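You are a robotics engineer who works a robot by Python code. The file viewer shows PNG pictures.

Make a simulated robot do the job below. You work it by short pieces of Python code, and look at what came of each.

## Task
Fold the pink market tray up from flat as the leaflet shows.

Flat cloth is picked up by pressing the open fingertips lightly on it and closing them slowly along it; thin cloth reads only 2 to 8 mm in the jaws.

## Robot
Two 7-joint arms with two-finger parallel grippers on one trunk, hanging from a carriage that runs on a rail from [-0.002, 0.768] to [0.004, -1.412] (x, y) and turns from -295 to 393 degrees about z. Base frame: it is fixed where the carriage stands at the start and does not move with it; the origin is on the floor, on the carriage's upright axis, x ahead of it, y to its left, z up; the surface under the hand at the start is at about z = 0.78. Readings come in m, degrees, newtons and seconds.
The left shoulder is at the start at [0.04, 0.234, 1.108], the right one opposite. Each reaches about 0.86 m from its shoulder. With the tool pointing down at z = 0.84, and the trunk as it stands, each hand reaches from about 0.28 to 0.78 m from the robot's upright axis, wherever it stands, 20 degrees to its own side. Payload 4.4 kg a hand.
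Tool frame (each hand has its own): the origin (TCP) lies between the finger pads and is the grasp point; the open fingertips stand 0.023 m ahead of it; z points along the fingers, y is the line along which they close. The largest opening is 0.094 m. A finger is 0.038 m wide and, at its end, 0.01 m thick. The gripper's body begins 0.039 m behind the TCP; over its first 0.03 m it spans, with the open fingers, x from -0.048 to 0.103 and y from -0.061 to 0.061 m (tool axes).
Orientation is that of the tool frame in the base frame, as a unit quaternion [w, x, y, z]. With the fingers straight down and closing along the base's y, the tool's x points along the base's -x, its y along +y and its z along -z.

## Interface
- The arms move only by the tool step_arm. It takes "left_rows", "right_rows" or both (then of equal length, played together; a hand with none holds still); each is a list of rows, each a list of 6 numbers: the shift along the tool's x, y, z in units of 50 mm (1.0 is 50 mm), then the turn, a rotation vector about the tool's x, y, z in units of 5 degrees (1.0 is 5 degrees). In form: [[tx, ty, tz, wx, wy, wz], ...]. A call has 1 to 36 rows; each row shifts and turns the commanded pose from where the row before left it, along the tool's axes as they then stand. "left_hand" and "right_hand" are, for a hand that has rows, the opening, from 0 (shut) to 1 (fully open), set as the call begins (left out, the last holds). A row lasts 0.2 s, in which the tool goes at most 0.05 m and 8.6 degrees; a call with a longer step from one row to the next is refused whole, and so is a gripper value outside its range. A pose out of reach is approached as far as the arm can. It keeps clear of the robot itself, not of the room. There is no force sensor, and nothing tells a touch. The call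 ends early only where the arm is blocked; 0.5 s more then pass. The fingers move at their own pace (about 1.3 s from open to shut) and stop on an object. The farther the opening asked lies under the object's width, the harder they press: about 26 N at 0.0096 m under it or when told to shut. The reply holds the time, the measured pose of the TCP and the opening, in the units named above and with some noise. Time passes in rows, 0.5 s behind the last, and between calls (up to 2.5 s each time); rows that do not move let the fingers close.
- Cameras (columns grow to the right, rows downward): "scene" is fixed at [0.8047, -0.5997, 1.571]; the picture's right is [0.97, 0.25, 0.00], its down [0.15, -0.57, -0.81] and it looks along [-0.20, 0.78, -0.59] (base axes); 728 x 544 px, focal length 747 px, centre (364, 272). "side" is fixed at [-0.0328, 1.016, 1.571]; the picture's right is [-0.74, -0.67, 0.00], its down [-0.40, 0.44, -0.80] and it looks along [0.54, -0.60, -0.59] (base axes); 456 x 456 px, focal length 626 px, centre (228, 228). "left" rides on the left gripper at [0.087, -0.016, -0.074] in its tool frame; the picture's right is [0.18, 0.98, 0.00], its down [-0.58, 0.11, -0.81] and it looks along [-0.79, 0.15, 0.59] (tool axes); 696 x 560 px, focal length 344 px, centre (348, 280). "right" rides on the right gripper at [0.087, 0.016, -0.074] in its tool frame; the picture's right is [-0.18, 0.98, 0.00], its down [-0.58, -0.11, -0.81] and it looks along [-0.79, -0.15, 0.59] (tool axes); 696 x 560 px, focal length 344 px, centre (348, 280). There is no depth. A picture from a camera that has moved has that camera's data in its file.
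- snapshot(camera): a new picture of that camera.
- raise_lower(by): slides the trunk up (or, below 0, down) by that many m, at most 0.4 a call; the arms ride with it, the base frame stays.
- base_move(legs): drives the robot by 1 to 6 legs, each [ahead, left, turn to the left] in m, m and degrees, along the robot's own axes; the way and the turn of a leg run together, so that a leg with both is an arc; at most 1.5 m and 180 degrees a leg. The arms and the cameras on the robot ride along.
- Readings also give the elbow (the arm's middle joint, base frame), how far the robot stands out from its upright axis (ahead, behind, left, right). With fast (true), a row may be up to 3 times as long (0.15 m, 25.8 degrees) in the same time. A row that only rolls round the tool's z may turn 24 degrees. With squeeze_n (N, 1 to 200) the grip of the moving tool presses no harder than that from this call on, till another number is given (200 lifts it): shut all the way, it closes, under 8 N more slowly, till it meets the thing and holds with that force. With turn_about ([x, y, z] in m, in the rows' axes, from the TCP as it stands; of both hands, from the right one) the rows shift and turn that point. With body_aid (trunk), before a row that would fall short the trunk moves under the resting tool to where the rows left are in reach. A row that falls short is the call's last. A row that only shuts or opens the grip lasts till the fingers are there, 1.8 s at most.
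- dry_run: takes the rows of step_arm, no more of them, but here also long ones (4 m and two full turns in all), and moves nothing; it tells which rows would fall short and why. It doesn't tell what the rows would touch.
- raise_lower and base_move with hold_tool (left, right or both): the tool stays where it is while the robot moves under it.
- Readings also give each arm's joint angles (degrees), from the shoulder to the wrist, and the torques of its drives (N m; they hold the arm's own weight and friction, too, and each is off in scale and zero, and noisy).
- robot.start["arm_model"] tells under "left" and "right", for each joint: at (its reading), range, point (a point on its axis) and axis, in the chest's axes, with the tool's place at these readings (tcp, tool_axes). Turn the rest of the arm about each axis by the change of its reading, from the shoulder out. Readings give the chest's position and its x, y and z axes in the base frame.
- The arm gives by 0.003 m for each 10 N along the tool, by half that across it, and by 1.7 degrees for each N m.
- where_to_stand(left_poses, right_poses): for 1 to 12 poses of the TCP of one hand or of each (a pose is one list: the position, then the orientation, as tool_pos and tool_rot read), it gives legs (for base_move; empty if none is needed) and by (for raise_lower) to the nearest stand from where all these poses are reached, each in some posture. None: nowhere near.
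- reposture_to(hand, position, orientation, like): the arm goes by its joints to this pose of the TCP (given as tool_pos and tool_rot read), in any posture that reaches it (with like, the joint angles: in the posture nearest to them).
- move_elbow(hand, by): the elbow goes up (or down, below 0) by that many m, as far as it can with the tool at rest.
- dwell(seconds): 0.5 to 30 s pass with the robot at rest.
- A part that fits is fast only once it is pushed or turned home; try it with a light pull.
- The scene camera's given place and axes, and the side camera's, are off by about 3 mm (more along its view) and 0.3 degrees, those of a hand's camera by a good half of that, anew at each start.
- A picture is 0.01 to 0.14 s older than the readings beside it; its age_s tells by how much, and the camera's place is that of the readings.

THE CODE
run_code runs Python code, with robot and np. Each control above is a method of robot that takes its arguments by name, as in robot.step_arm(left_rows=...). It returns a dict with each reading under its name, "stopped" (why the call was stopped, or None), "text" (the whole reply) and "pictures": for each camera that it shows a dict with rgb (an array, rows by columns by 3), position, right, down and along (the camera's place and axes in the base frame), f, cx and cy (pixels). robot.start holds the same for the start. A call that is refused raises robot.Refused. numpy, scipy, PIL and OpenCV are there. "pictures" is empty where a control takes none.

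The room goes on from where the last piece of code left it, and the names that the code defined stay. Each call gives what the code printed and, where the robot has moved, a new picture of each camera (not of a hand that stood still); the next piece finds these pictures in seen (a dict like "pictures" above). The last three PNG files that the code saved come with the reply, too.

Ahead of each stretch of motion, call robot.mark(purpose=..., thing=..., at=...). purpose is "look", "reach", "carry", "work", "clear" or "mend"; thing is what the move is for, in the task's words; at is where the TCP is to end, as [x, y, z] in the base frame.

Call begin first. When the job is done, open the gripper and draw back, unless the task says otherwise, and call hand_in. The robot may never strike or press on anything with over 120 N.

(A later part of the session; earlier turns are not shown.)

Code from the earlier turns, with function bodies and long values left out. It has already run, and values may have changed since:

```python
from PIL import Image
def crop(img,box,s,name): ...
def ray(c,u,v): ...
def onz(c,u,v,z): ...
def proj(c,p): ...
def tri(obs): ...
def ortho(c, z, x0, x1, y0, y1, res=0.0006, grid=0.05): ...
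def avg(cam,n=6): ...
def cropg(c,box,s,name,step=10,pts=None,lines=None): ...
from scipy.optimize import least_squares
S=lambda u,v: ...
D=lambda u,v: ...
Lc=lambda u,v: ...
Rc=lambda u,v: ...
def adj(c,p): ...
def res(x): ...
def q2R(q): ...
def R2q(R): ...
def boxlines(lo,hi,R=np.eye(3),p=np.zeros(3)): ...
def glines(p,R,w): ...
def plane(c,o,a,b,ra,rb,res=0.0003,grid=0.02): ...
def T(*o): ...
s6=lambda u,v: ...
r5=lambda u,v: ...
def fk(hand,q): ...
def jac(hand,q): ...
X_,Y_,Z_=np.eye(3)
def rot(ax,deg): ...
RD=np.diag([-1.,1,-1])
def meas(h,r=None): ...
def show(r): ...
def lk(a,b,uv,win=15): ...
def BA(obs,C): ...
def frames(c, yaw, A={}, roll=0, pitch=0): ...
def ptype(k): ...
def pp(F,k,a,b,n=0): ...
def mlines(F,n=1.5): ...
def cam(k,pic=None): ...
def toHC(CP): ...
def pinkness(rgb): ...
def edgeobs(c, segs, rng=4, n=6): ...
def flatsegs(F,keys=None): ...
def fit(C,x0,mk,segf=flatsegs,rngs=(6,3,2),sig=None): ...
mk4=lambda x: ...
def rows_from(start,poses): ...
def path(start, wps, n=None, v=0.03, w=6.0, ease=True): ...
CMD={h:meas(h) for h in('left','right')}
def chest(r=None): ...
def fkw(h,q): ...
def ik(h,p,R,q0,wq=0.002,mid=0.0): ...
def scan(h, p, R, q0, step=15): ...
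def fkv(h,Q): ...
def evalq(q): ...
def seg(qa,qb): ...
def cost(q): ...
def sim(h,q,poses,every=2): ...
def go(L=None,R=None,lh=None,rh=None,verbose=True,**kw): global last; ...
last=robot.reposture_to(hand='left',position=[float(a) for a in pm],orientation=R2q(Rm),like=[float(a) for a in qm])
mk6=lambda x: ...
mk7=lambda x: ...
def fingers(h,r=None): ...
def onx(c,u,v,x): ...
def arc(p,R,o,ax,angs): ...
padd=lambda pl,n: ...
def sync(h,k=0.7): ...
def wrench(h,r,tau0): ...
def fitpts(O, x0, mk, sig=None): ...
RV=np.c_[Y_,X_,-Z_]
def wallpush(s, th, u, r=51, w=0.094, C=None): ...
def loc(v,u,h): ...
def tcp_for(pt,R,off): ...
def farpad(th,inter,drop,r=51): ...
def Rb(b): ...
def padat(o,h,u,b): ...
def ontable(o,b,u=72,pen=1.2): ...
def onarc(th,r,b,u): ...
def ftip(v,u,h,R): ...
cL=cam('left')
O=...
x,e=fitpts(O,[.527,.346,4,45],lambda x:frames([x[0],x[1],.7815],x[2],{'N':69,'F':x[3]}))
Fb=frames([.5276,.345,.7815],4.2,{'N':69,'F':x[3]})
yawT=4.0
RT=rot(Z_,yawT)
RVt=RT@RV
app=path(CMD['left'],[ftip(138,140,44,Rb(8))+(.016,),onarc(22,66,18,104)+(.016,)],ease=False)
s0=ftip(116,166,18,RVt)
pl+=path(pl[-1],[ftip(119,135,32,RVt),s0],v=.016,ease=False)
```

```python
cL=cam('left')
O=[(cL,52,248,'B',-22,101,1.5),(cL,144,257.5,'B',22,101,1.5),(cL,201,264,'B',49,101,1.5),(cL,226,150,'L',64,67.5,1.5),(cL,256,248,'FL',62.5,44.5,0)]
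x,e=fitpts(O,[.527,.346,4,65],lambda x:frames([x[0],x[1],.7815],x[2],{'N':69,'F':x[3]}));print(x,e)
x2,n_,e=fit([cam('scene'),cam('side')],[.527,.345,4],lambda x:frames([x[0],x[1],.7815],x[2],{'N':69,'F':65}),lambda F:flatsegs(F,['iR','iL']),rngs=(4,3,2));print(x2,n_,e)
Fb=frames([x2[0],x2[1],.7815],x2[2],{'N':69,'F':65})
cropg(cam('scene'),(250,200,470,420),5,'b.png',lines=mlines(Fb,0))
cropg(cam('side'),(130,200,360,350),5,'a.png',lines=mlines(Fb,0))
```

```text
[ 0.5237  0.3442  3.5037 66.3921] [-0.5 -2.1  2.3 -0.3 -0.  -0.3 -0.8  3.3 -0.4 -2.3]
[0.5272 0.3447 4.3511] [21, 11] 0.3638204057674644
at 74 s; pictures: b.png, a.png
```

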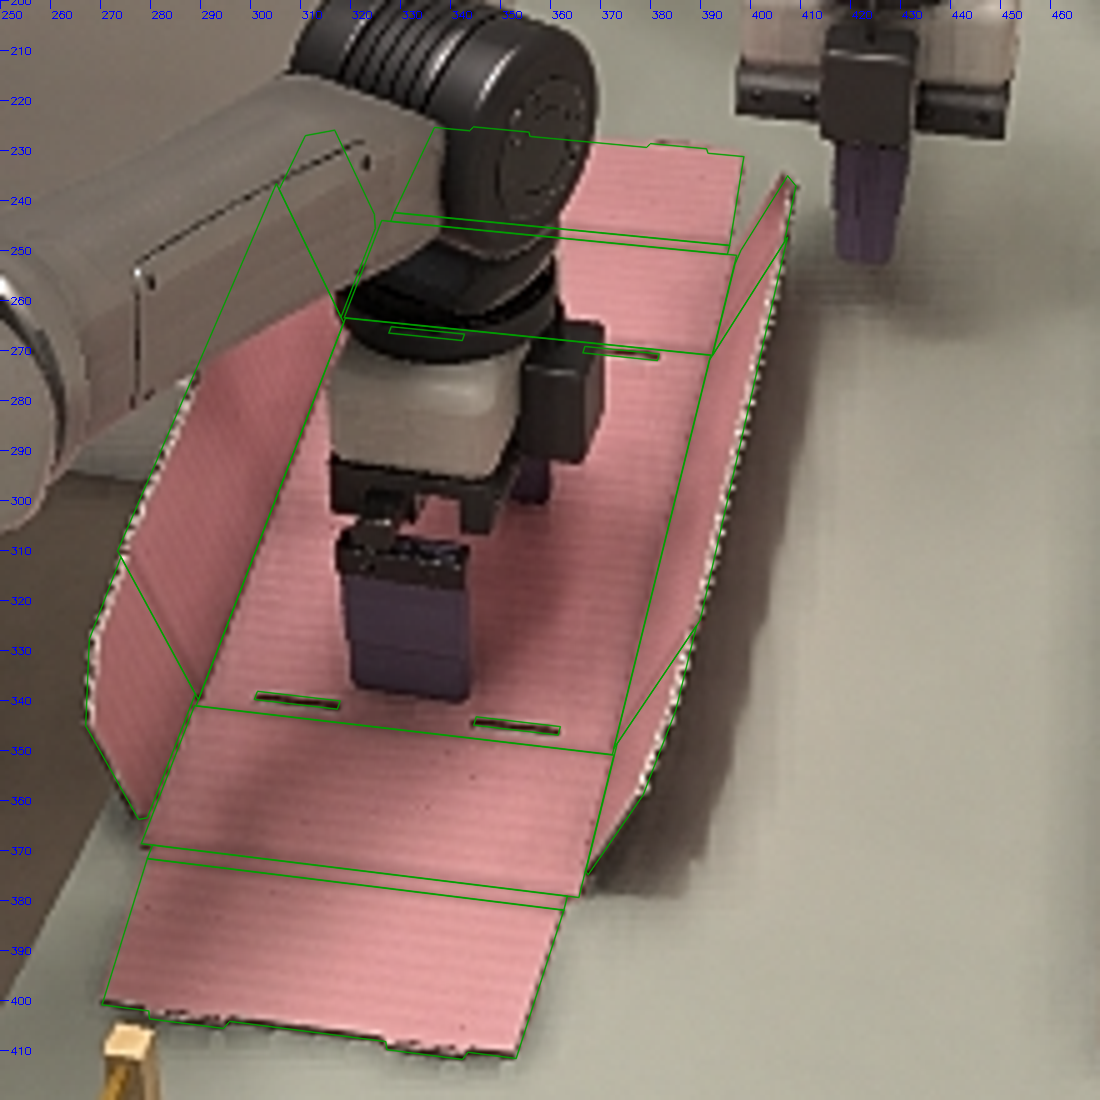

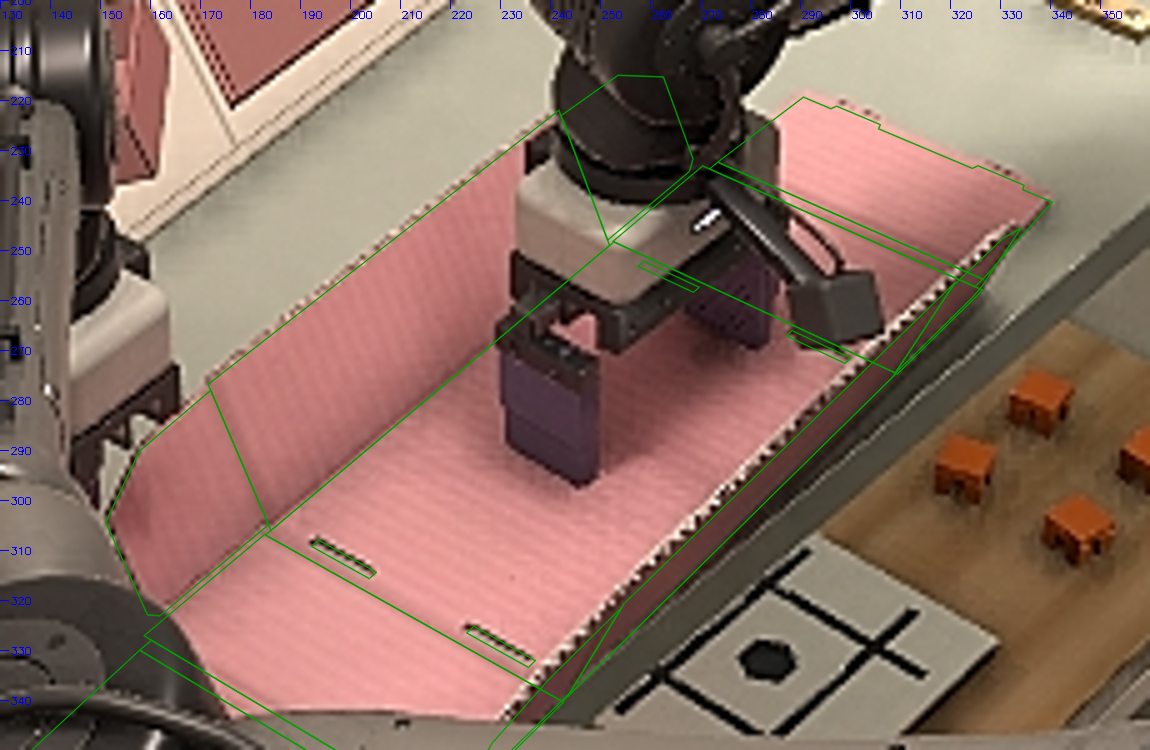

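```python
C=np.array([.5262,.3447,.7815]);yawT=4.1;RT=rot(Z_,yawT);RVt=RT@RV
EP=[(98,166),(82,165),(66,160),(52,151),(41,139),(34,126),(30,112),(29,101),(29,95)]
pl=path(CMD['left'],[ftip(v,u,18,RVt) for v,u in EP],v=.011)
robot.mark(purpose='work',thing='fold the far left ear in',at=[float(a) for a in pl[-1][0]])
print(len(pl));go(L=pl)
```

```text
14
t 77.3 stopped None
left [0.5478 0.4433 0.8236] err mm [-0.5  1.8  1.1] rot err [0.2 0.2 0.2] w 0.0 q [67.4, 25.9, -76.4, 90.3, 70.0, -93.4, -24.2] elbow [0.3676, 0.7147, 0.979]
    tau [19.84, 0.6, 10.63, 3.94, 0.03, 0.3, -0.09]
right [0.5321 0.3079 0.8058] err mm [2.6 1.9 6.3] rot err [ 0.1 -0.1  0.5] w 0.0939 q [77.1, 19.0, -94.0, 88.0, -102.2, 81.5, -110.4] elbow [0.3897, 0.0191, 1.0215]
    tau [15.02, 0.5, 4.37, 2.52, 0.12, 0.04, 0.17]
TEXT ["left joints allow a turn about the tool's z of: [150.0, -130.0]"]
at 77 s; pictures: scene, left, side
```

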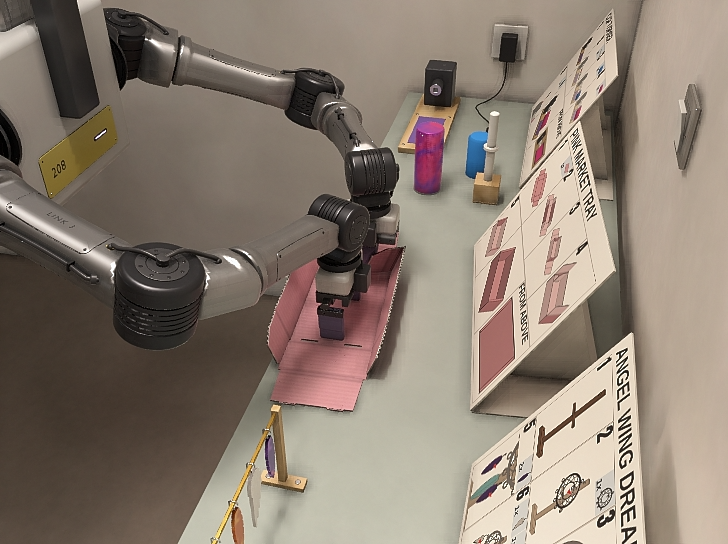

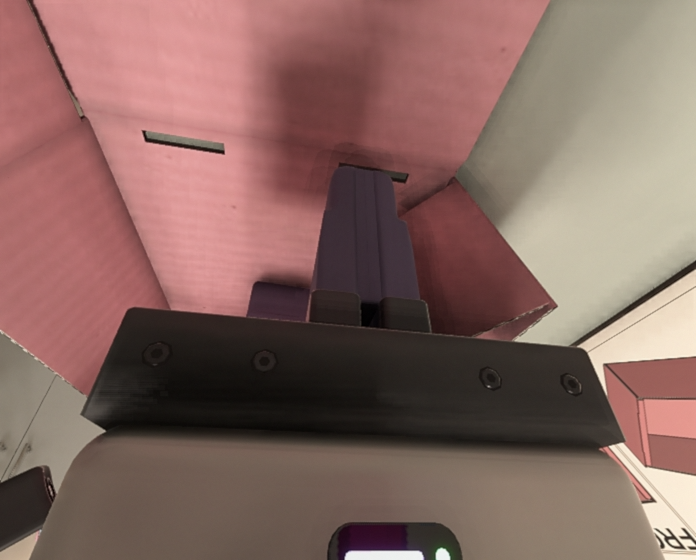

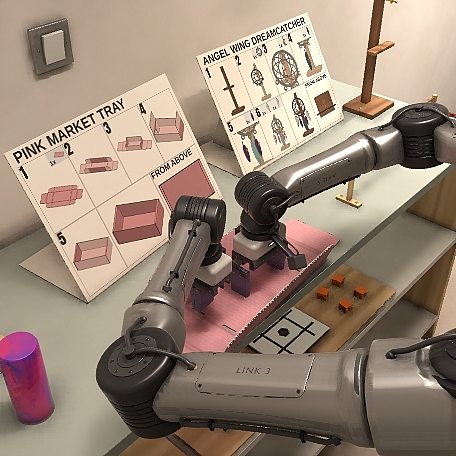

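```python
def pdist(c,F,k,a,b,uv,n=0):
    p=proj(c,pp(F,k,*a,n));q=proj(c,pp(F,k,*b,n));d=(q-p)/np.linalg.norm(q-p);w=np.array(uv)-p;return d[0]*w[1]-d[1]*w[0]
cL=cam('left')
def mk(x): return frames([x[0],x[1],.7815],x[2],{'N':69,'F':x[3],'FL':x[4]})
def res(x):
    F=mk(x)
    return np.r_[proj(cL,pp(F,'B',-49,101,1.5))-[143,134],proj(cL,pp(F,'B',-22,101,1.5))-[223,149],proj(cL,pp(F,'B',49,101,1.5))-[408,178],proj(cL,pp(F,'F',62,104.5,0))-[555,306],
      pdist(cL,F,'FL',(0,2.5),(58,2.5),(401,217),-1.5),pdist(cL,F,'FL',(0,59.5),(38,58),(470,337))]
s=least_squares(res,[.526,.345,4,65,125],x_scale='jac');print(s.x,np.round(s.fun,1))
```

```text
[  0.5246   0.3432   3.1836  66.5592 132.4945] [ 2.5 -0.2  0.4 -1.5 -1.9  1.6 -1.1 -3.  -0.1  0.2]
at 77 s; pictures: none, as the robot has not moved
```

```python
sync('left',.4)
w=[(28,115),(22,145),(-10,180),(-60,196),(-100,192),(-112,174)]
pl=path(CMD['left'],[ftip(v,u,18,RVt) for v,u in w],v=.024)
robot.mark(purpose='reach',thing='near left ear',at=[float(a) for a in pl[-1][0]])
go(L=pl)
snapA=robot.snapshot(camera='left')['pictures']['left']
pl=path(CMD['left'],[ftip(-v,u,18,RVt) for v,u in EP[:-1]+[(29,94)]],v=.012)
robot.mark(purpose='work',thing='fold the near left ear in',at=[float(a) for a in pl[-1][0]])
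go(L=pl)
Image.fromarray(snapA['rgb']).save('a.png')
```

```text
t 79.9 stopped None
left [0.4009 0.5105 0.8223] err mm [-1.1  0.3 -0.2] rot err [0.1 0.1 0.2] w 0.0 q [60.0, 44.6, -76.8, 123.9, 68.0, -94.6, -9.6] elbow [0.2935, 0.8199, 0.9704]
    tau [13.35, 3.87, 9.8, 3.97, 0.14, 0.16, -0.14]
right [0.5321 0.3079 0.8058] err mm [2.6 1.9 6.3] rot err [ 0.1 -0.1  0.3] w 0.0939 q [76.9, 18.9, -94.1, 87.8, -102.3, 81.3, -110.4] elbow [0.3918, 0.0158, 1.0247]
    tau [14.7, 1.13, 4.16, 2.81, 0.24, 0.05, 0.11]
TEXT ["left joints allow a turn about the tool's z of: [170.0, -190.0]"]
t 83.0 stopped None
left [0.4901 0.4379 0.8235] err mm [-0.5  1.5  1. ] rot err [0.2 0.2 0.2] w 0.0 q [65.1, 29.2, -77.4, 102.6, 69.1, -94.7, -15.3] elbow [0.3531, 0.7315, 0.9705]
    tau [17.89, 0.4, 10.8, 4.38, 0.1, 0.33, -0.08]
right [0.5321 0.3079 0.8058] err mm [2.6 1.9 6.3] rot err [ 0.1 -0.1  0.3] w 0.0939 q [76.9, 19.0, -94.1, 87.8, -102.3, 81.3, -110.4] elbow [0.3918, 0.0158, 1.0247]
    tau [14.58, 0.71, 3.74, 2.76, 0.21, -0.03, 0.15]
TEXT ["left joints allow a turn about the tool's z of: [150.0, -160.0]"]
at 83 s; pictures: scene, left, side, a.png
```

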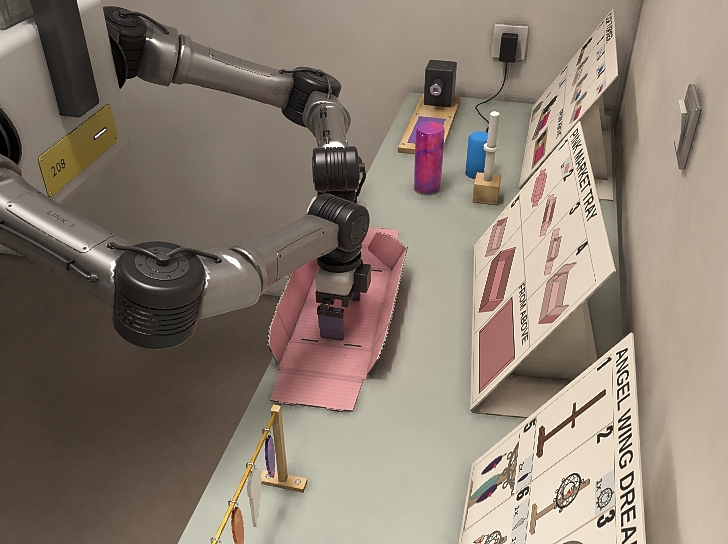

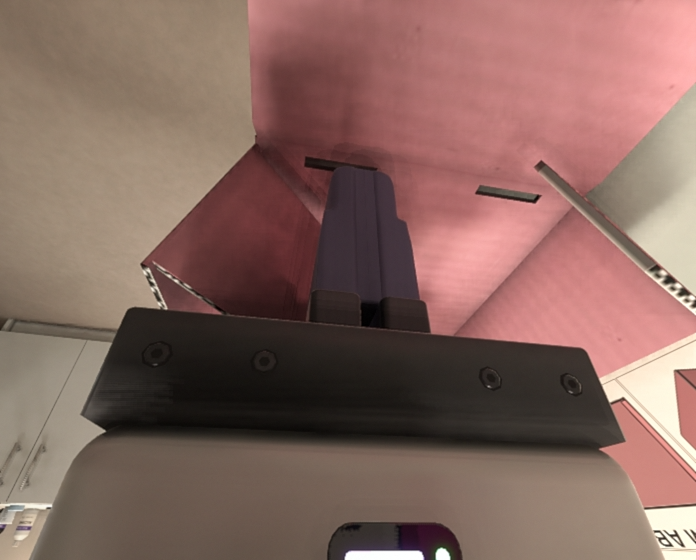

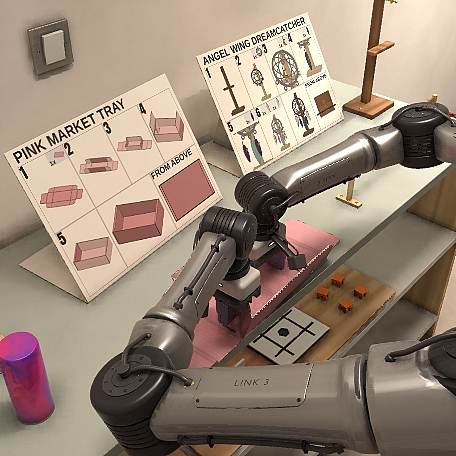

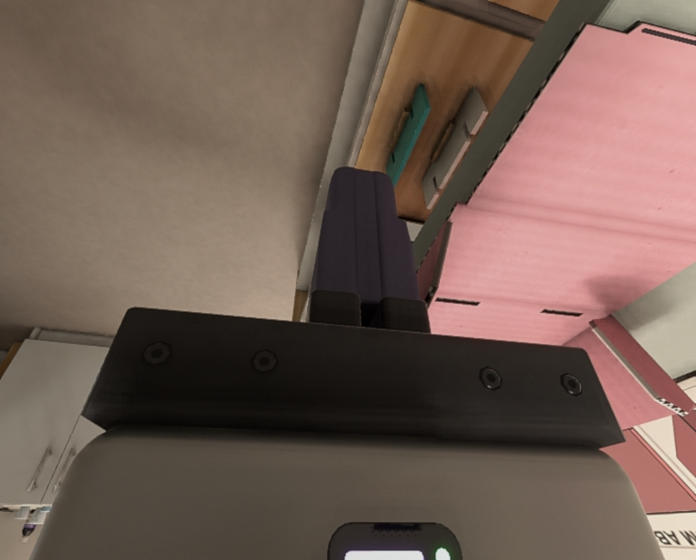

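```python
sync('left',.4)
robot.mark(purpose='clear',thing='near left ear',at=[float(a) for a in ftip(-10,150,85,RVt)[0]])
go(L=path(CMD['left'],[ftip(-27,115,18,RVt),ftip(-18,148,24,RVt),ftip(-10,150,85,RVt)],v=.022),verbose=False)
hT=np.array([.4970,.3065,CMD['right'][0][2]]);RTd=rot(Z_,-4.5)@RD
pLh=np.array([.505,.46,.895])
robot.mark(purpose='carry',thing='pink market tray, end panels over the table edge',at=[float(a) for a in hT])
go(L=path(CMD['left'],[(pLh,RD)],n=9,ease=True) if False else path(CMD['left'],[(pLh,RD)],w=10.5),R=path(CMD['right'],[(hT,RTd)],n=8),lh=1.0)
```

```text
TEXT ["left joints allow a turn about the tool's z of: [150.0, -190.0]"]
Traceback (most recent call last):
  File "code52", line 8, in <module>
    go(L=path(CMD['left'],[(pLh,RD)],n=9,ease=True) if False else path(CMD['left'],[(pLh,RD)],w=10.5),R=path(CMD['right'],[(hT,RTd)],n=8),lh=1.0)
    ~~^^^^^^^^^^^^^^^^^^^^^^^^^^^^^^^^^^^^^^^^^^^^^^^^^^^^^^^^^^^^^^^^^^^^^^^^^^^^^^^^^^^^^^^^^^^^^^^^^^^^^^^^^^^^^^^^^^^^^^^^^^^^^^^^^^^^^^^^^^^
  File "code18", line 9, in go
    r=robot.step_arm(**args);last=r;LOG.append(r)
Refused: row 3 steps farther than a row can; nothing moved
at 85 s; pictures: scene, left, side
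```

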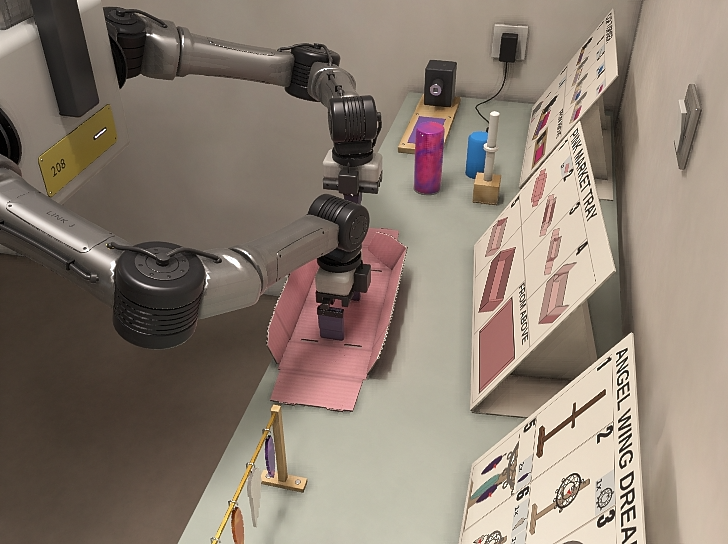

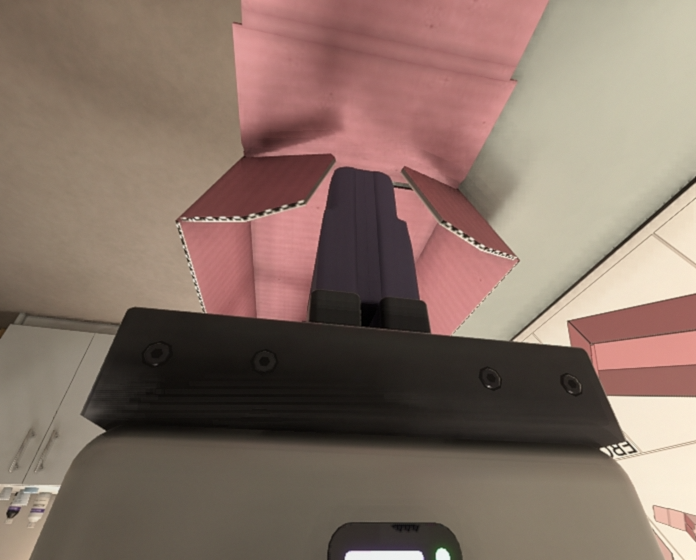

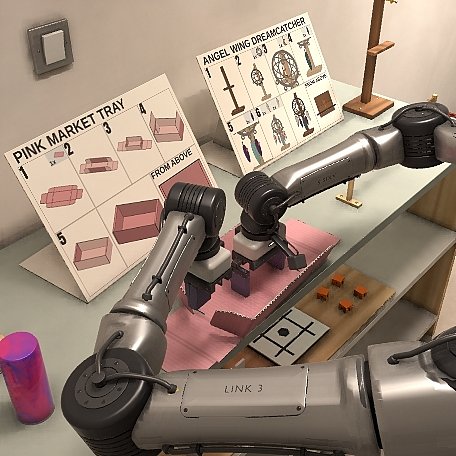

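```python
cL=cam('left')
def mk(x): return frames([x[0],x[1],.7815],x[2],{'N':x[3],'F':x[4],'NL':x[5],'FL':x[6]})
O=[(cL,232,22,'L',64,-67.5,1.5),(cL,517,81,'L',64,67.5,1.5),(cL,179,221,'N',62,104.5,0),(cL,517,260,'F',62,104.5,0),(cL,304,202,'NL',62.5,44.5,0),(cL,333,156,'NL',62.5,6,0),(cL,443,223,'FL',62.5,44.5,0),(cL,404,169,'FL',62.5,6,0)]
print(fitpts(O,[.526,.345,4,69,65,65,65],mk))
robot.mark(purpose='carry',thing='pink market tray, end panels over the table edge',at=[float(a) for a in hT])
go(L=path(CMD['left'],[(pLh,RD)],w=8),R=path(CMD['right'],[(hT,RTd)],n=10),lh=1.0)
```

```text
(array([ 0.5254,  0.344 ,  4.0114, 70.1343, 63.6719, 66.2661, 63.893 ]), array([ 1.2,  1.8, -2.8,  1.1, -0.6, -2.7,  1.1, -2.2,  0.4, -1.6,  2.2,  1. ,  0.6, -1.8, -2.2,  0.6]))
t 88.0 stopped None
left [0.5059 0.459  0.8959] err mm [ 0.9 -1.   0.9] rot err [-0.  -0.2 -0.3] w 0.094 q [69.3, 31.2, -70.6, 104.2, 74.5, -101.8, 68.3] elbow [0.3577, 0.7493, 1.0005]
    tau [17.93, 2.3, 10.59, 3.48, 0.09, 0.18, -0.2]
right [0.502  0.3071 0.8063] err mm [5.  0.6 6.8] rot err [-0.1 -0.3  0.3] w 0.0938 q [76.4, 20.9, -94.3, 94.9, -103.8, 82.1, -100.5] elbow [0.3901, 0.006, 1.0189]
    tau [13.85, -0.25, 3.74, 3.96, 0.69, 0.02, 0.07]
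TEXT ["left joints allow a turn about the tool's z of: [240.0, -60.0]", "right joints allow a turn about the tool's z of: [290.0, -70.0]"]
at 88 s; pictures: scene, right, left, side
```

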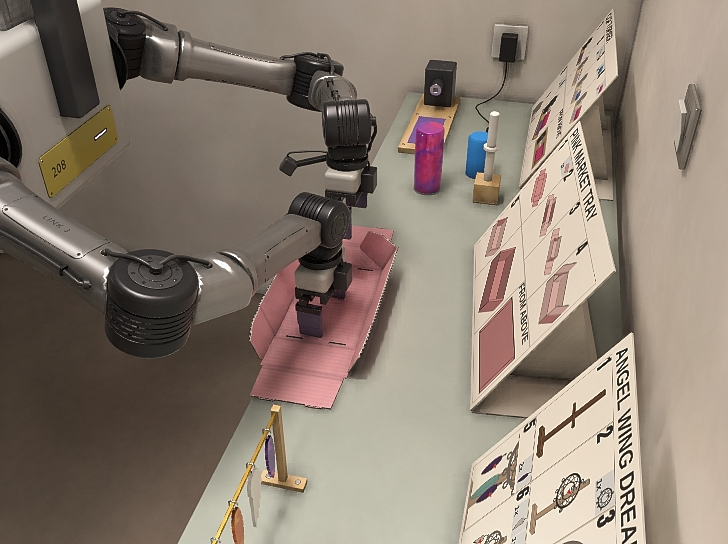

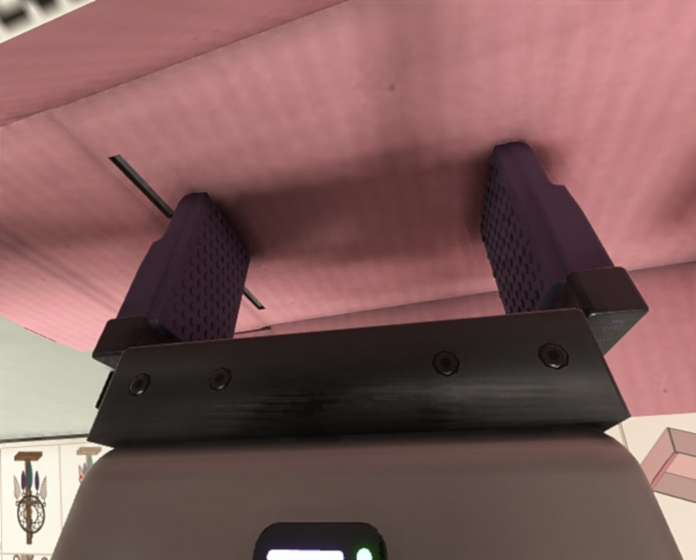

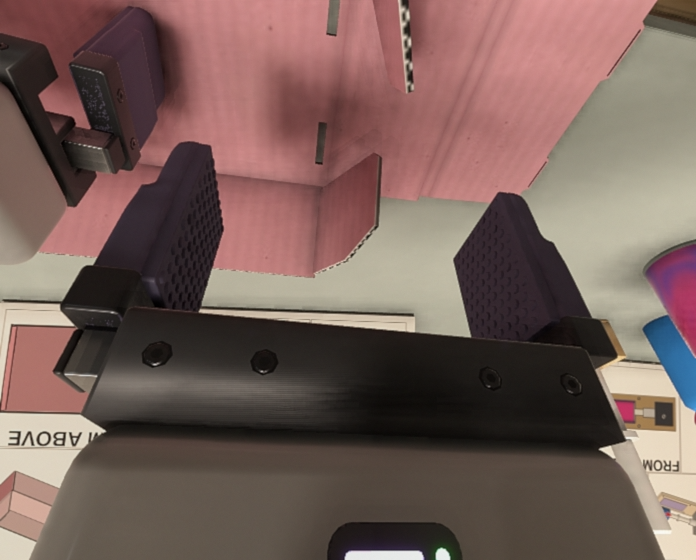

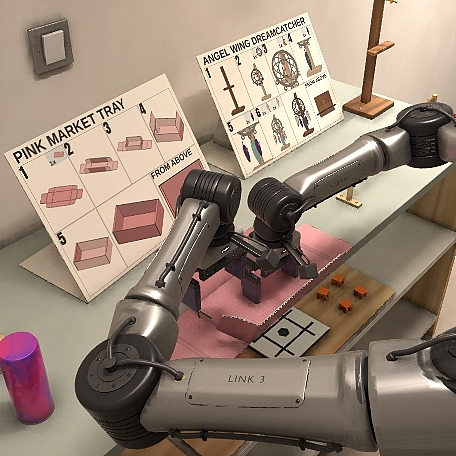

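```python
A={'N':69.5,'F':64.5,'NL':66,'FL':64}
x2,n_,e=fit([cam('scene'),cam('side')],[.508,.345,2],lambda x:frames([x[0],x[1],.7815],x[2],A),lambda F:flatsegs(F,['iR','iL']),rngs=(8,5,3,2));print(x2,n_,e)
Fb=frames([x2[0],x2[1],.7815],x2[2],A)
cropg(cam('scene'),(230,200,450,420),5,'b.png',lines=mlines(Fb,0))
cropg(cam('left'),(0,0,696,340),2,'a.png',20,lines=mlines(Fb))
print(pp(Fb,'iR',61,-61),pp(Fb,'iL',61,-61),onz(cam('right'),113,156,.783))
J=jac('right',last['right_joint angles']);print(np.linalg.lstsq(J.T,np.array(last['right_joint torques'])-np.array([20.3,0.2,7.9,3.4,0,0,0]),rcond=None)[0])
```

```text
[0.5062 0.3445 1.7322] [23, 13] 0.26838274975909393
[0.4524 0.1043 0.7815] [0.438  0.5811 0.7815] [0.4611 0.2385 0.783 ]
[ -4.334    0.3388 -11.0514   0.1661  -0.011   -0.0842]
at 88 s; pictures: b.png, a.png
```

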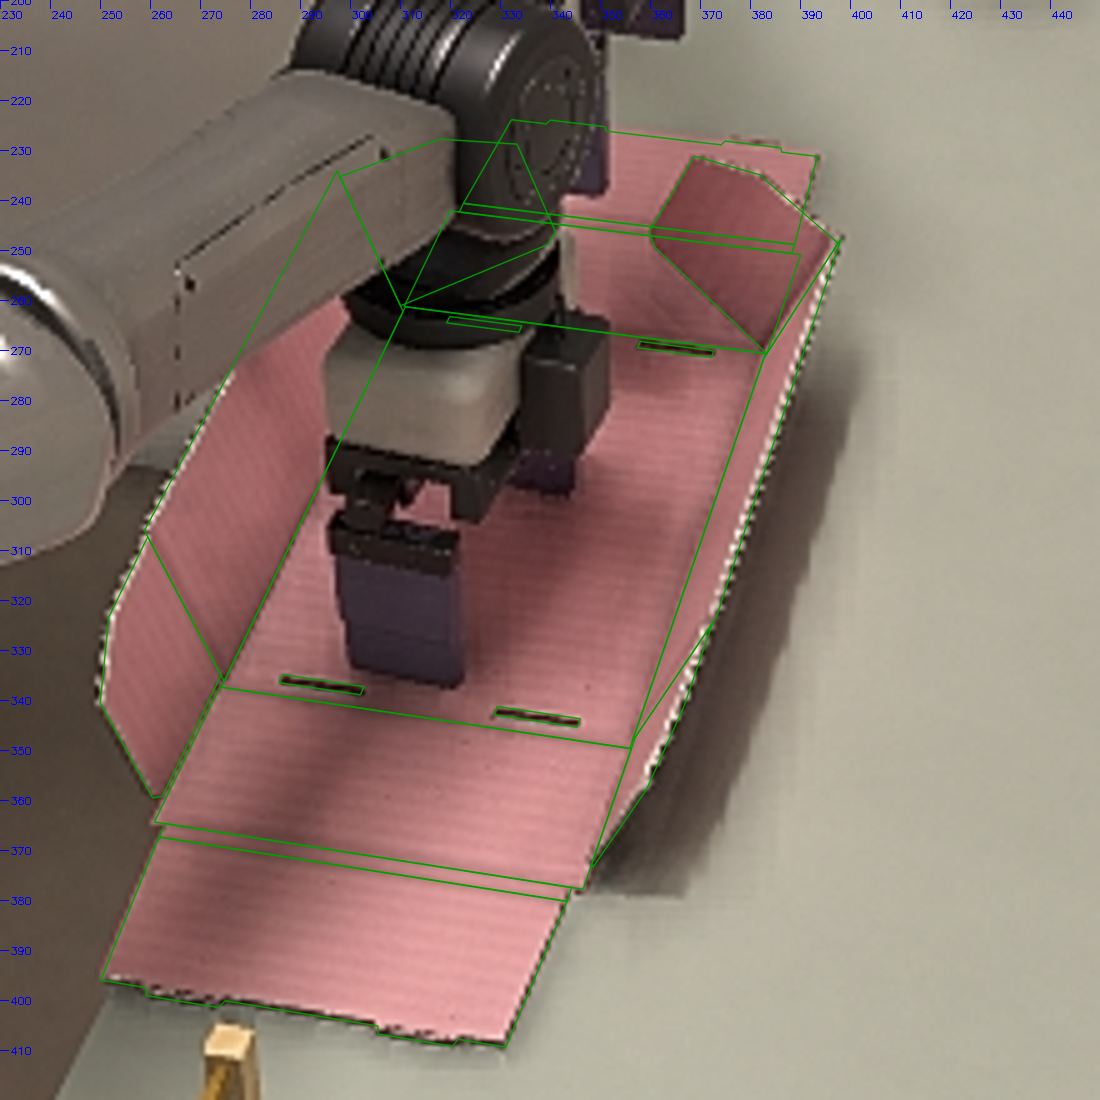

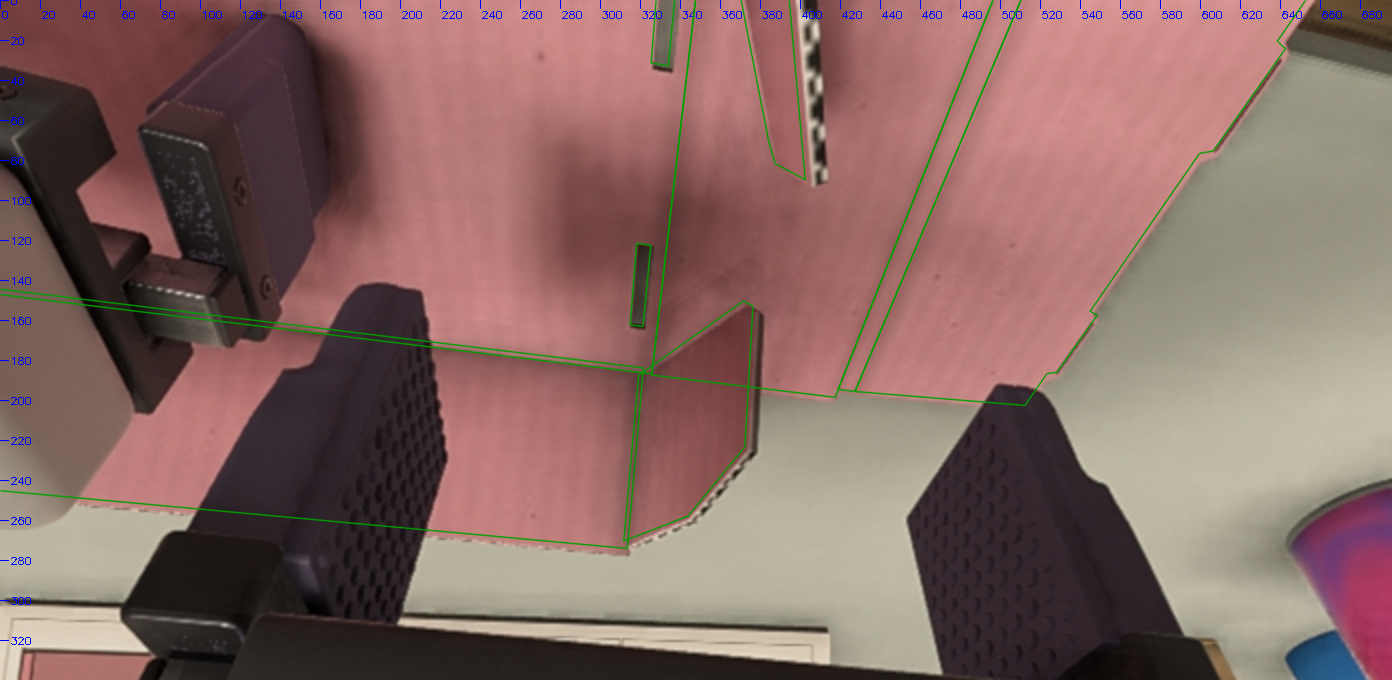

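```python
hT=CMD['right'][0]+[-.018,0,0.001];RTd=rot(Z_,-7)@RD
robot.mark(purpose='carry',thing='pink market tray, end panels over the table edge',at=[float(a) for a in hT])
go(R=path(CMD['right'],[(hT,RTd)],n=6))
```

```text
t 89.8 stopped None
left [0.5058 0.4595 0.8958] err mm [ 0.8 -0.5  0.8] rot err [-0.  -0.2 -0.3] w 0.094 q [69.3, 31.3, -70.6, 104.2, 74.5, -101.8, 68.3] elbow [0.3577, 0.7493, 1.0005]
    tau [18.07, 1.45, 10.91, 3.43, 0.11, 0.19, -0.11]
right [0.4845 0.3082 0.8059] err mm [5.5 1.7 5.4] rot err [-0.1 -0.3  0.1] w 0.0938 q [76.0, 21.9, -94.5, 98.7, -104.7, 82.5, -95.0] elbow [0.3877, 0.0009, 1.0168]
    tau [14.81, 0.21, 4.37, 3.82, 0.59, -0.03, 0.05]
TEXT ["right joints allow a turn about the tool's z of: [280.0, -80.0]"]
at 90 s; pictures: scene, right, side
```

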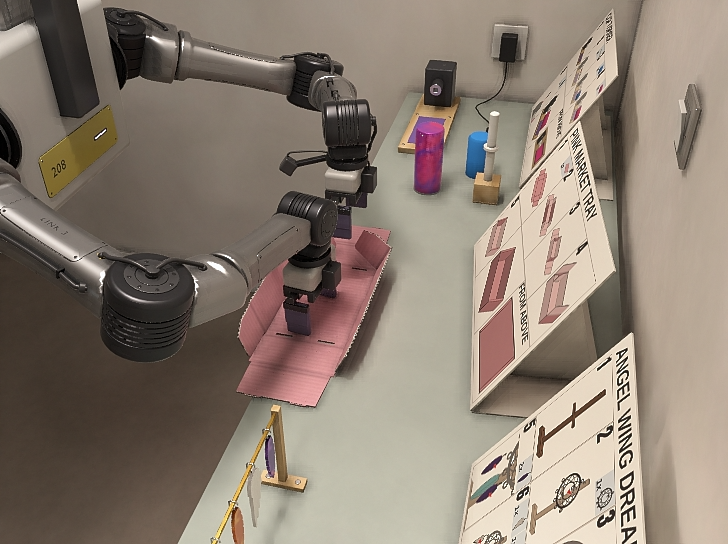

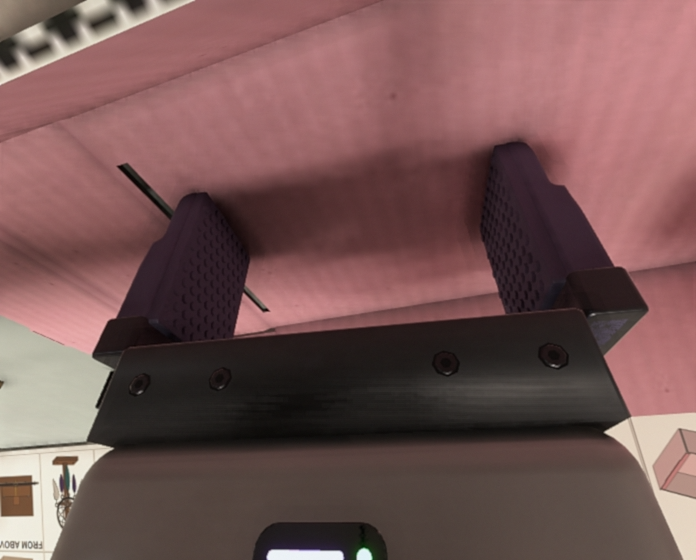

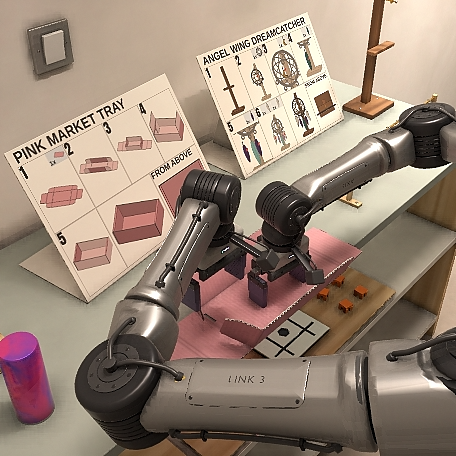

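```python
x2,n_,e=fit([cam('scene'),cam('side')],[.492,.345,-.5],lambda x:frames([x[0],x[1],.7815],x[2],A),lambda F:flatsegs(F,['iR','iL']),rngs=(8,5,3,2));print(x2,n_,e)
Fb=frames([x2[0],x2[1],.7815],x2[2],A);print(pp(Fb,'iR',61,-61),pp(Fb,'iL',61,-61))
assert abs(x2[0]-.492)<.008 and abs(x2[2])<2.5
C=np.array([x2[0],x2[1],.7815]);yawT=x2[2];RT=rot(Z_,yawT);RDt=RT@RD
sync('left',.6)
pm,Rm=meas('right');pm=pm+[-.001,-.001,0]
up=ftip(60,-120,84,RDt)
plR=[(pm+[0,0,-.002],CMD['right'][1])]+path((pm,CMD['right'][1]),[(pm+[.002,-.002,.035],CMD['right'][1],.018),(pm+[.012,-.012,.078],RDt,.025),up+(.03,),ftip(122,-157,80,RDt)],v=.03)
hold=ftip(6,42,1.3,RDt)
plL=[CMD['left']]*4+path(CMD['left'],[ftip(6,46,76,RDt)+(.025,),ftip(6,42,30,RDt)+(.022,),ftip(6,42,6,RDt)+(.014,),ftip(6,42,-4.5,RDt)+(.006,)])
print(len(plL),len(plR))
robot.mark(purpose='reach',thing='far right ear; floor of the tray for the holding hand',at=[float(a) for a in ftip(125,-157,18,RDt)[0]])
print(robot.dry_run(left_rows=rows_from(CMD['left'],padd(plL,max(len(plL),len(plR)))),right_rows=rows_from(CMD['right'],padd(plR,max(len(plL),len(plR)))))['text'])
go(L=plL,R=plR,rh=0)
```

```text
[ 0.4921  0.3446 -0.3406] [21, 10] 0.2169146300669462
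[0.4297 0.1065 0.7815] [0.4325 0.5835 0.7815]
14 12
every row is in reach
t 92.7 stopped None
left [0.4986 0.3861 0.8056] err mm [ 0.3 -0.5  5.6] rot err [ 0.  0. -0.] w 0.0941 q [66.1, 21.7, -80.5, 96.2, 68.1, -92.6, 72.1] elbow [0.3699, 0.6897, 0.9647]
    tau [11.31, 2.41, 5.94, 0.9, -0.78, 0.56, -0.13]
right [0.6138 0.1884 0.8846] err mm [0.7 1.5 0.1] rot err [ 0.1 -0.1 -0.1] w 0.0001 q [83.6, 28.3, -89.0, 78.4, -95.2, 86.7, -129.6] elbow [0.3806, -0.0388, 1.0675]
    tau [22.12, 1.52, 7.6, 2.39, -0.02, -0.06, 0.1]
TEXT ["left joints allow a turn about the tool's z of: [250.0, -110.0]", "right joints allow a turn about the tool's z of: [300.0, -40.0]"]
at 93 s; pictures: scene, right, left, side
```

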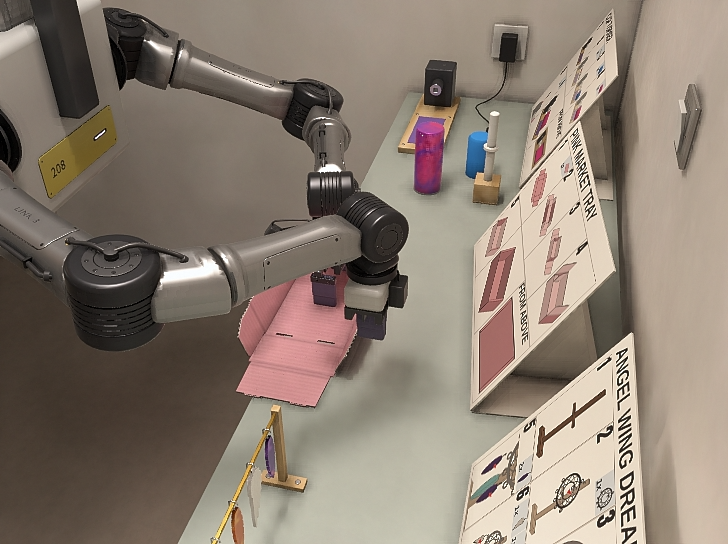

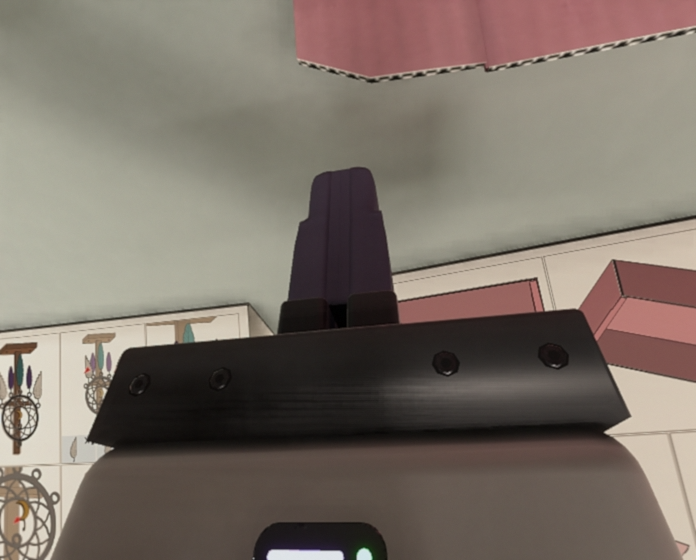

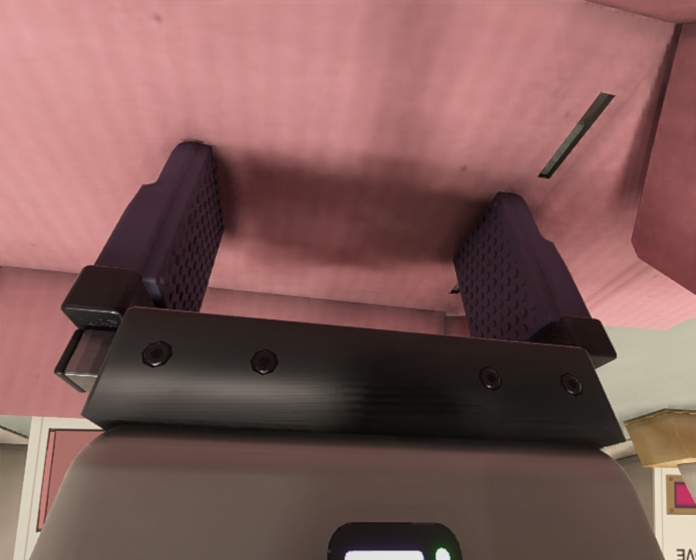

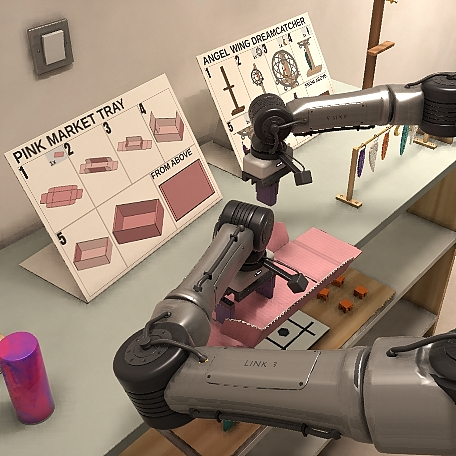

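```python
x2,n_,e=fit([cam('scene'),cam('side')],x2,lambda x:frames([x[0],x[1],.7815],x[2],A),lambda F:flatsegs(F,['iR']),rngs=(4,3,2));print(x2,n_,e)
sync('right',.6)
EP2=[(107,157),(91,156),(75,151),(61,142),(49,130),(38,117),(26,103),(21,92),(20,85)]
pl1=path(CMD['right'],[ftip(124,-157,45,RDt)+(.022,),ftip(120,-157,19,RDt)+(.016,)]+[ftip(v,-u,18,RDt) for v,u in EP2],v=.012)
w=[(20,108),(15,138),(-14,172),(-65,187),(-108,184),(-121,166)]
pl2=path(pl1[-1],[ftip(v,-u,18,RDt) for v,u in w],v=.024)
pl3=path(pl2[-1],[ftip(-v,-u,18,RDt) for v,u in EP2],v=.012)
t=robot.dry_run(right_rows=rows_from(CMD['right'],(pl1+pl2)[:36]))['text'];print(len(pl1),len(pl2),len(pl3),t)
if 'every row is in reach' in t:
    robot.mark(purpose='work',thing='fold the far right ear in',at=[float(a) for a in pl1[-1][0]]);go(R=pl1)
    sA=robot.snapshot(camera='right')['pictures']['right'];Image.fromarray(sA['rgb']).save('a.png')
    robot.mark(purpose='reach',thing='near right ear',at=[float(a) for a in pl2[-1][0]]);go(R=pl2,verbose=False)
    robot.mark(purpose='work',thing='fold the near right ear in',at=[float(a) for a in pl3[-1][0]]);go(R=pl3)
```

```text
[ 0.4913  0.3445 -0.1204] [16, 15] 0.29846600544047086
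16 11 13 every row is in reach
t 96.3 stopped None
left [0.4987 0.3861 0.8055] err mm [ 0.4 -0.5  5.5] rot err [ 0.  0. -0.] w 0.0941 q [66.1, 21.7, -80.4, 96.2, 68.2, -92.6, 72.1] elbow [0.3699, 0.6897, 0.9647]
    tau [11.94, 2.27, 6.11, 0.93, -0.53, 0.62, -0.14]
right [0.5121 0.2582 0.8219] err mm [ 0.5 -1.3 -0.6] rot err [-0.2  0.1  0.2] w 0.0001 q [77.4, 27.4, -92.3, 97.3, -102.2, 83.7, -109.3] elbow [0.3763, -0.0361, 1.0267]
    tau [20.35, 0.11, 8.03, 3.34, 0.23, -0.06, -0.01]
TEXT ["right joints allow a turn about the tool's z of: [50.0, -60.0]"]
TEXT ["right joints allow a turn about the tool's z of: [280.0, -80.0]"]
t 101.8 stopped None
left [0.499  0.3862 0.8055] err mm [ 0.7 -0.4  5.5] rot err [ 0.  0. -0.] w 0.0941 q [66.0, 21.7, -80.5, 96.1, 68.0, -92.4, 72.0] elbow [0.3728, 0.6866, 0.967]
    tau [11.84, 2.27, 5.94, 1.08, -0.49, 0.42, -0.11]
right [0.4719 0.2615 0.8229] err mm [0.3 1.8 0.4] rot err [-0.2  0.1  0.3] w 0.0001 q [76.0, 29.4, -92.2, 105.4, -104.1, 84.8, -103.3] elbow [0.3663, -0.0479, 1.0246]
    tau [19.22, 0.93, 8.03, 3.53, -0.01, -0.11, 0.0]
TEXT ["right joints allow a turn about the tool's z of: [60.0, -70.0]"]
at 102 s; pictures: scene, right, side, a.png
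```

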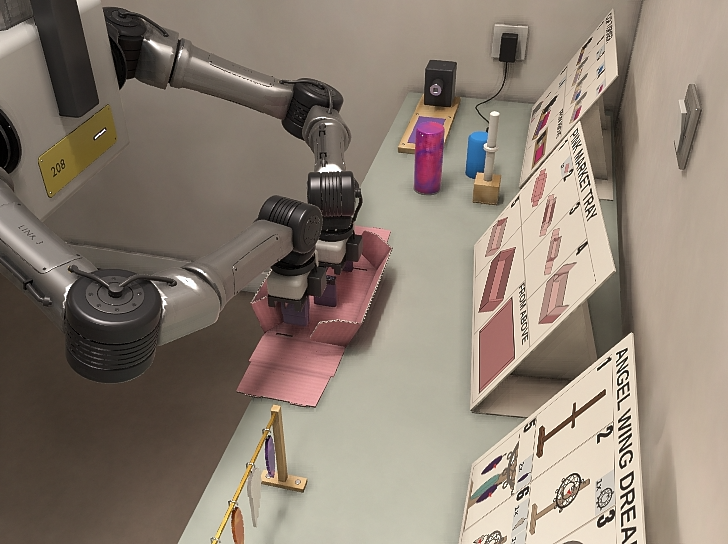

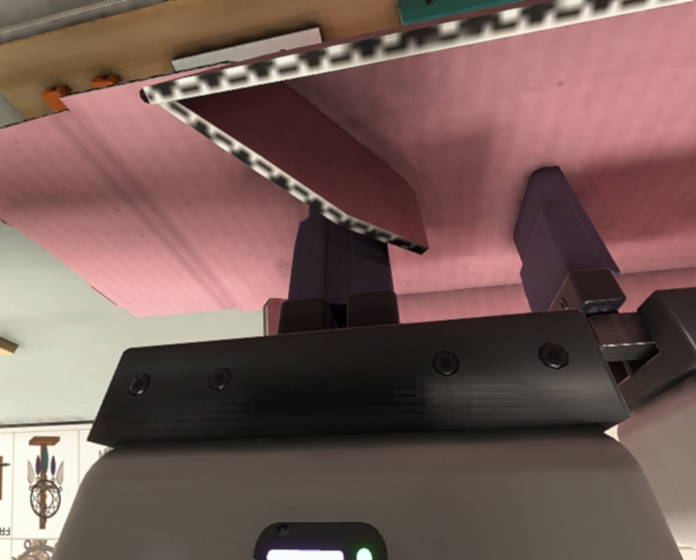

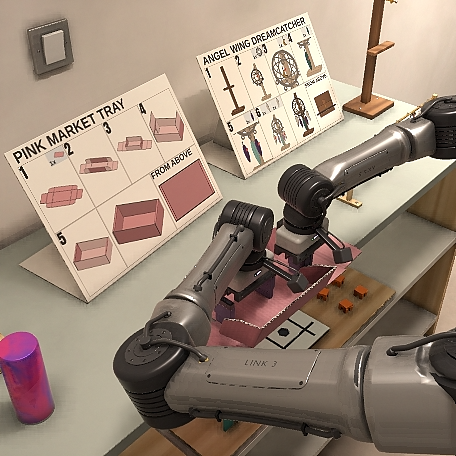

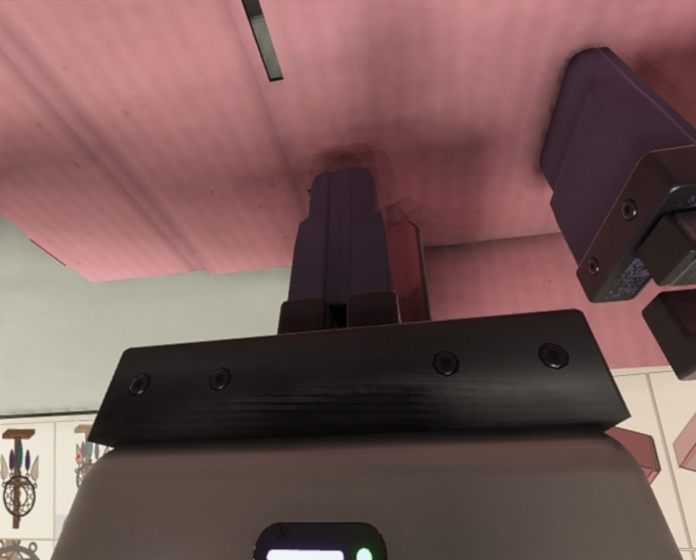

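```python
C=np.array([.4917,.3445,.7815]);yawT=-0.2;RT=rot(Z_,yawT);RDt=RT@RD
def Re(e,b): return RT@rot(X_,-e*b)@RD      # fingers lean in towards the tray from end e (+1 left, -1 right)
def lead(e,v,u,h,b,off=.010): return (tcp_for(loc(v,e*u,h),Re(e,b),[0,-e*off,.023]),Re(e,b))
def polar(e,v,r,al,b,off=.010): t=np.radians(al);return lead(e,v,107.5+r*np.cos(t),r*np.sin(t),b,off)
sync('right',.5)
pl=path(CMD['right'],[ftip(-20,-112,18,RDt)+(.022,),ftip(-22,-155,20,RDt),lead(-1,-50,225,24,22),lead(-1,-66,258,10,33)+(.02,),lead(-1,-67,254,-12,35)+(.014,),lead(-1,-67,237,-13,35)+(.01,)],v=.028,w=7)
lift=[polar(-1,v,r,a,b) for v,r,a,b in[(-67,124,-5,35),(-67,122,0,35),(-67,120,7,35),(-64,118,15,35),(-58,116,24,34),(-51,114,33,33),(-45,112,42,32),(-41,111,50,31),(-40,110,58,30),(-40,110,66,29),(-40,109,74,28),(-40,108,82,27),(-40,107,89,26),(-40,107,94,25),(-40,107,96,25)]]
t=robot.dry_run(right_rows=rows_from(CMD['right'],pl+lift))['text'];print(len(pl),t)
q=sim('right',np.array(last['right_joint angles']),pl+lift,4)
if 'every row is in reach' in t:
    robot.mark(purpose='reach',thing='under the right end panel',at=[float(a) for a in pl[-1][0]]);go(R=pl)
```

```text
14 every row is in reach
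0 [  76.   30.  -92.  106. -104.   84. -104.] 0.0 [ 0.37 -0.05  1.02]
4 [  74.   47.  -91.  112. -101.   76. -115.] 0.0 [ 0.3  -0.15  1.03]
8 [  64.   67.  -85.  114.  -83.   56. -142.] 0.0 [ 0.19 -0.22  1.04]
12 [  60.   66.  -85.  111.  -80.   50. -147.] 0.0 [ 0.19 -0.22  1.02]
16 [  62.   66.  -84.  114.  -81.   52. -142.] 0.0 [ 0.2  -0.22  1.03]
20 [  70.   61.  -82.  116.  -83.   60. -131.] 0.0 [ 0.24 -0.2   1.04]
24 [  75.   52.  -82.  118.  -87.   65. -118.] 0.0 [ 0.28 -0.17  1.05]
28 [  77.   46.  -84.  117.  -91.   68. -111.] 0.0 [ 0.31 -0.14  1.05]
t 105.6 stopped None
left [0.4991 0.3862 0.8055] err mm [ 0.8 -0.4  5.5] rot err [ 0.  0. -0.] w 0.0941 q [66.0, 21.7, -80.5, 96.1, 68.0, -92.4, 72.0] elbow [0.3728, 0.6866, 0.967]
    tau [11.84, 2.23, 5.98, 1.1, -0.36, 0.41, -0.21]
right [0.4228 0.0847 0.7806] err mm [-1.  -1.7 -1. ] rot err [-0.1 -0.2  0.1] w 0.0001 q [59.1, 65.7, -84.7, 111.8, -81.2, 50.2, -146.1] elbow [0.1955, -0.2168, 1.0131]
    tau [11.63, 7.95, 7.16, 4.31, 0.32, -0.4, 0.05]
TEXT ["right joints allow a turn about the tool's z of: [320.0, -20.0]"]
at 106 s; pictures: scene, right, side
```

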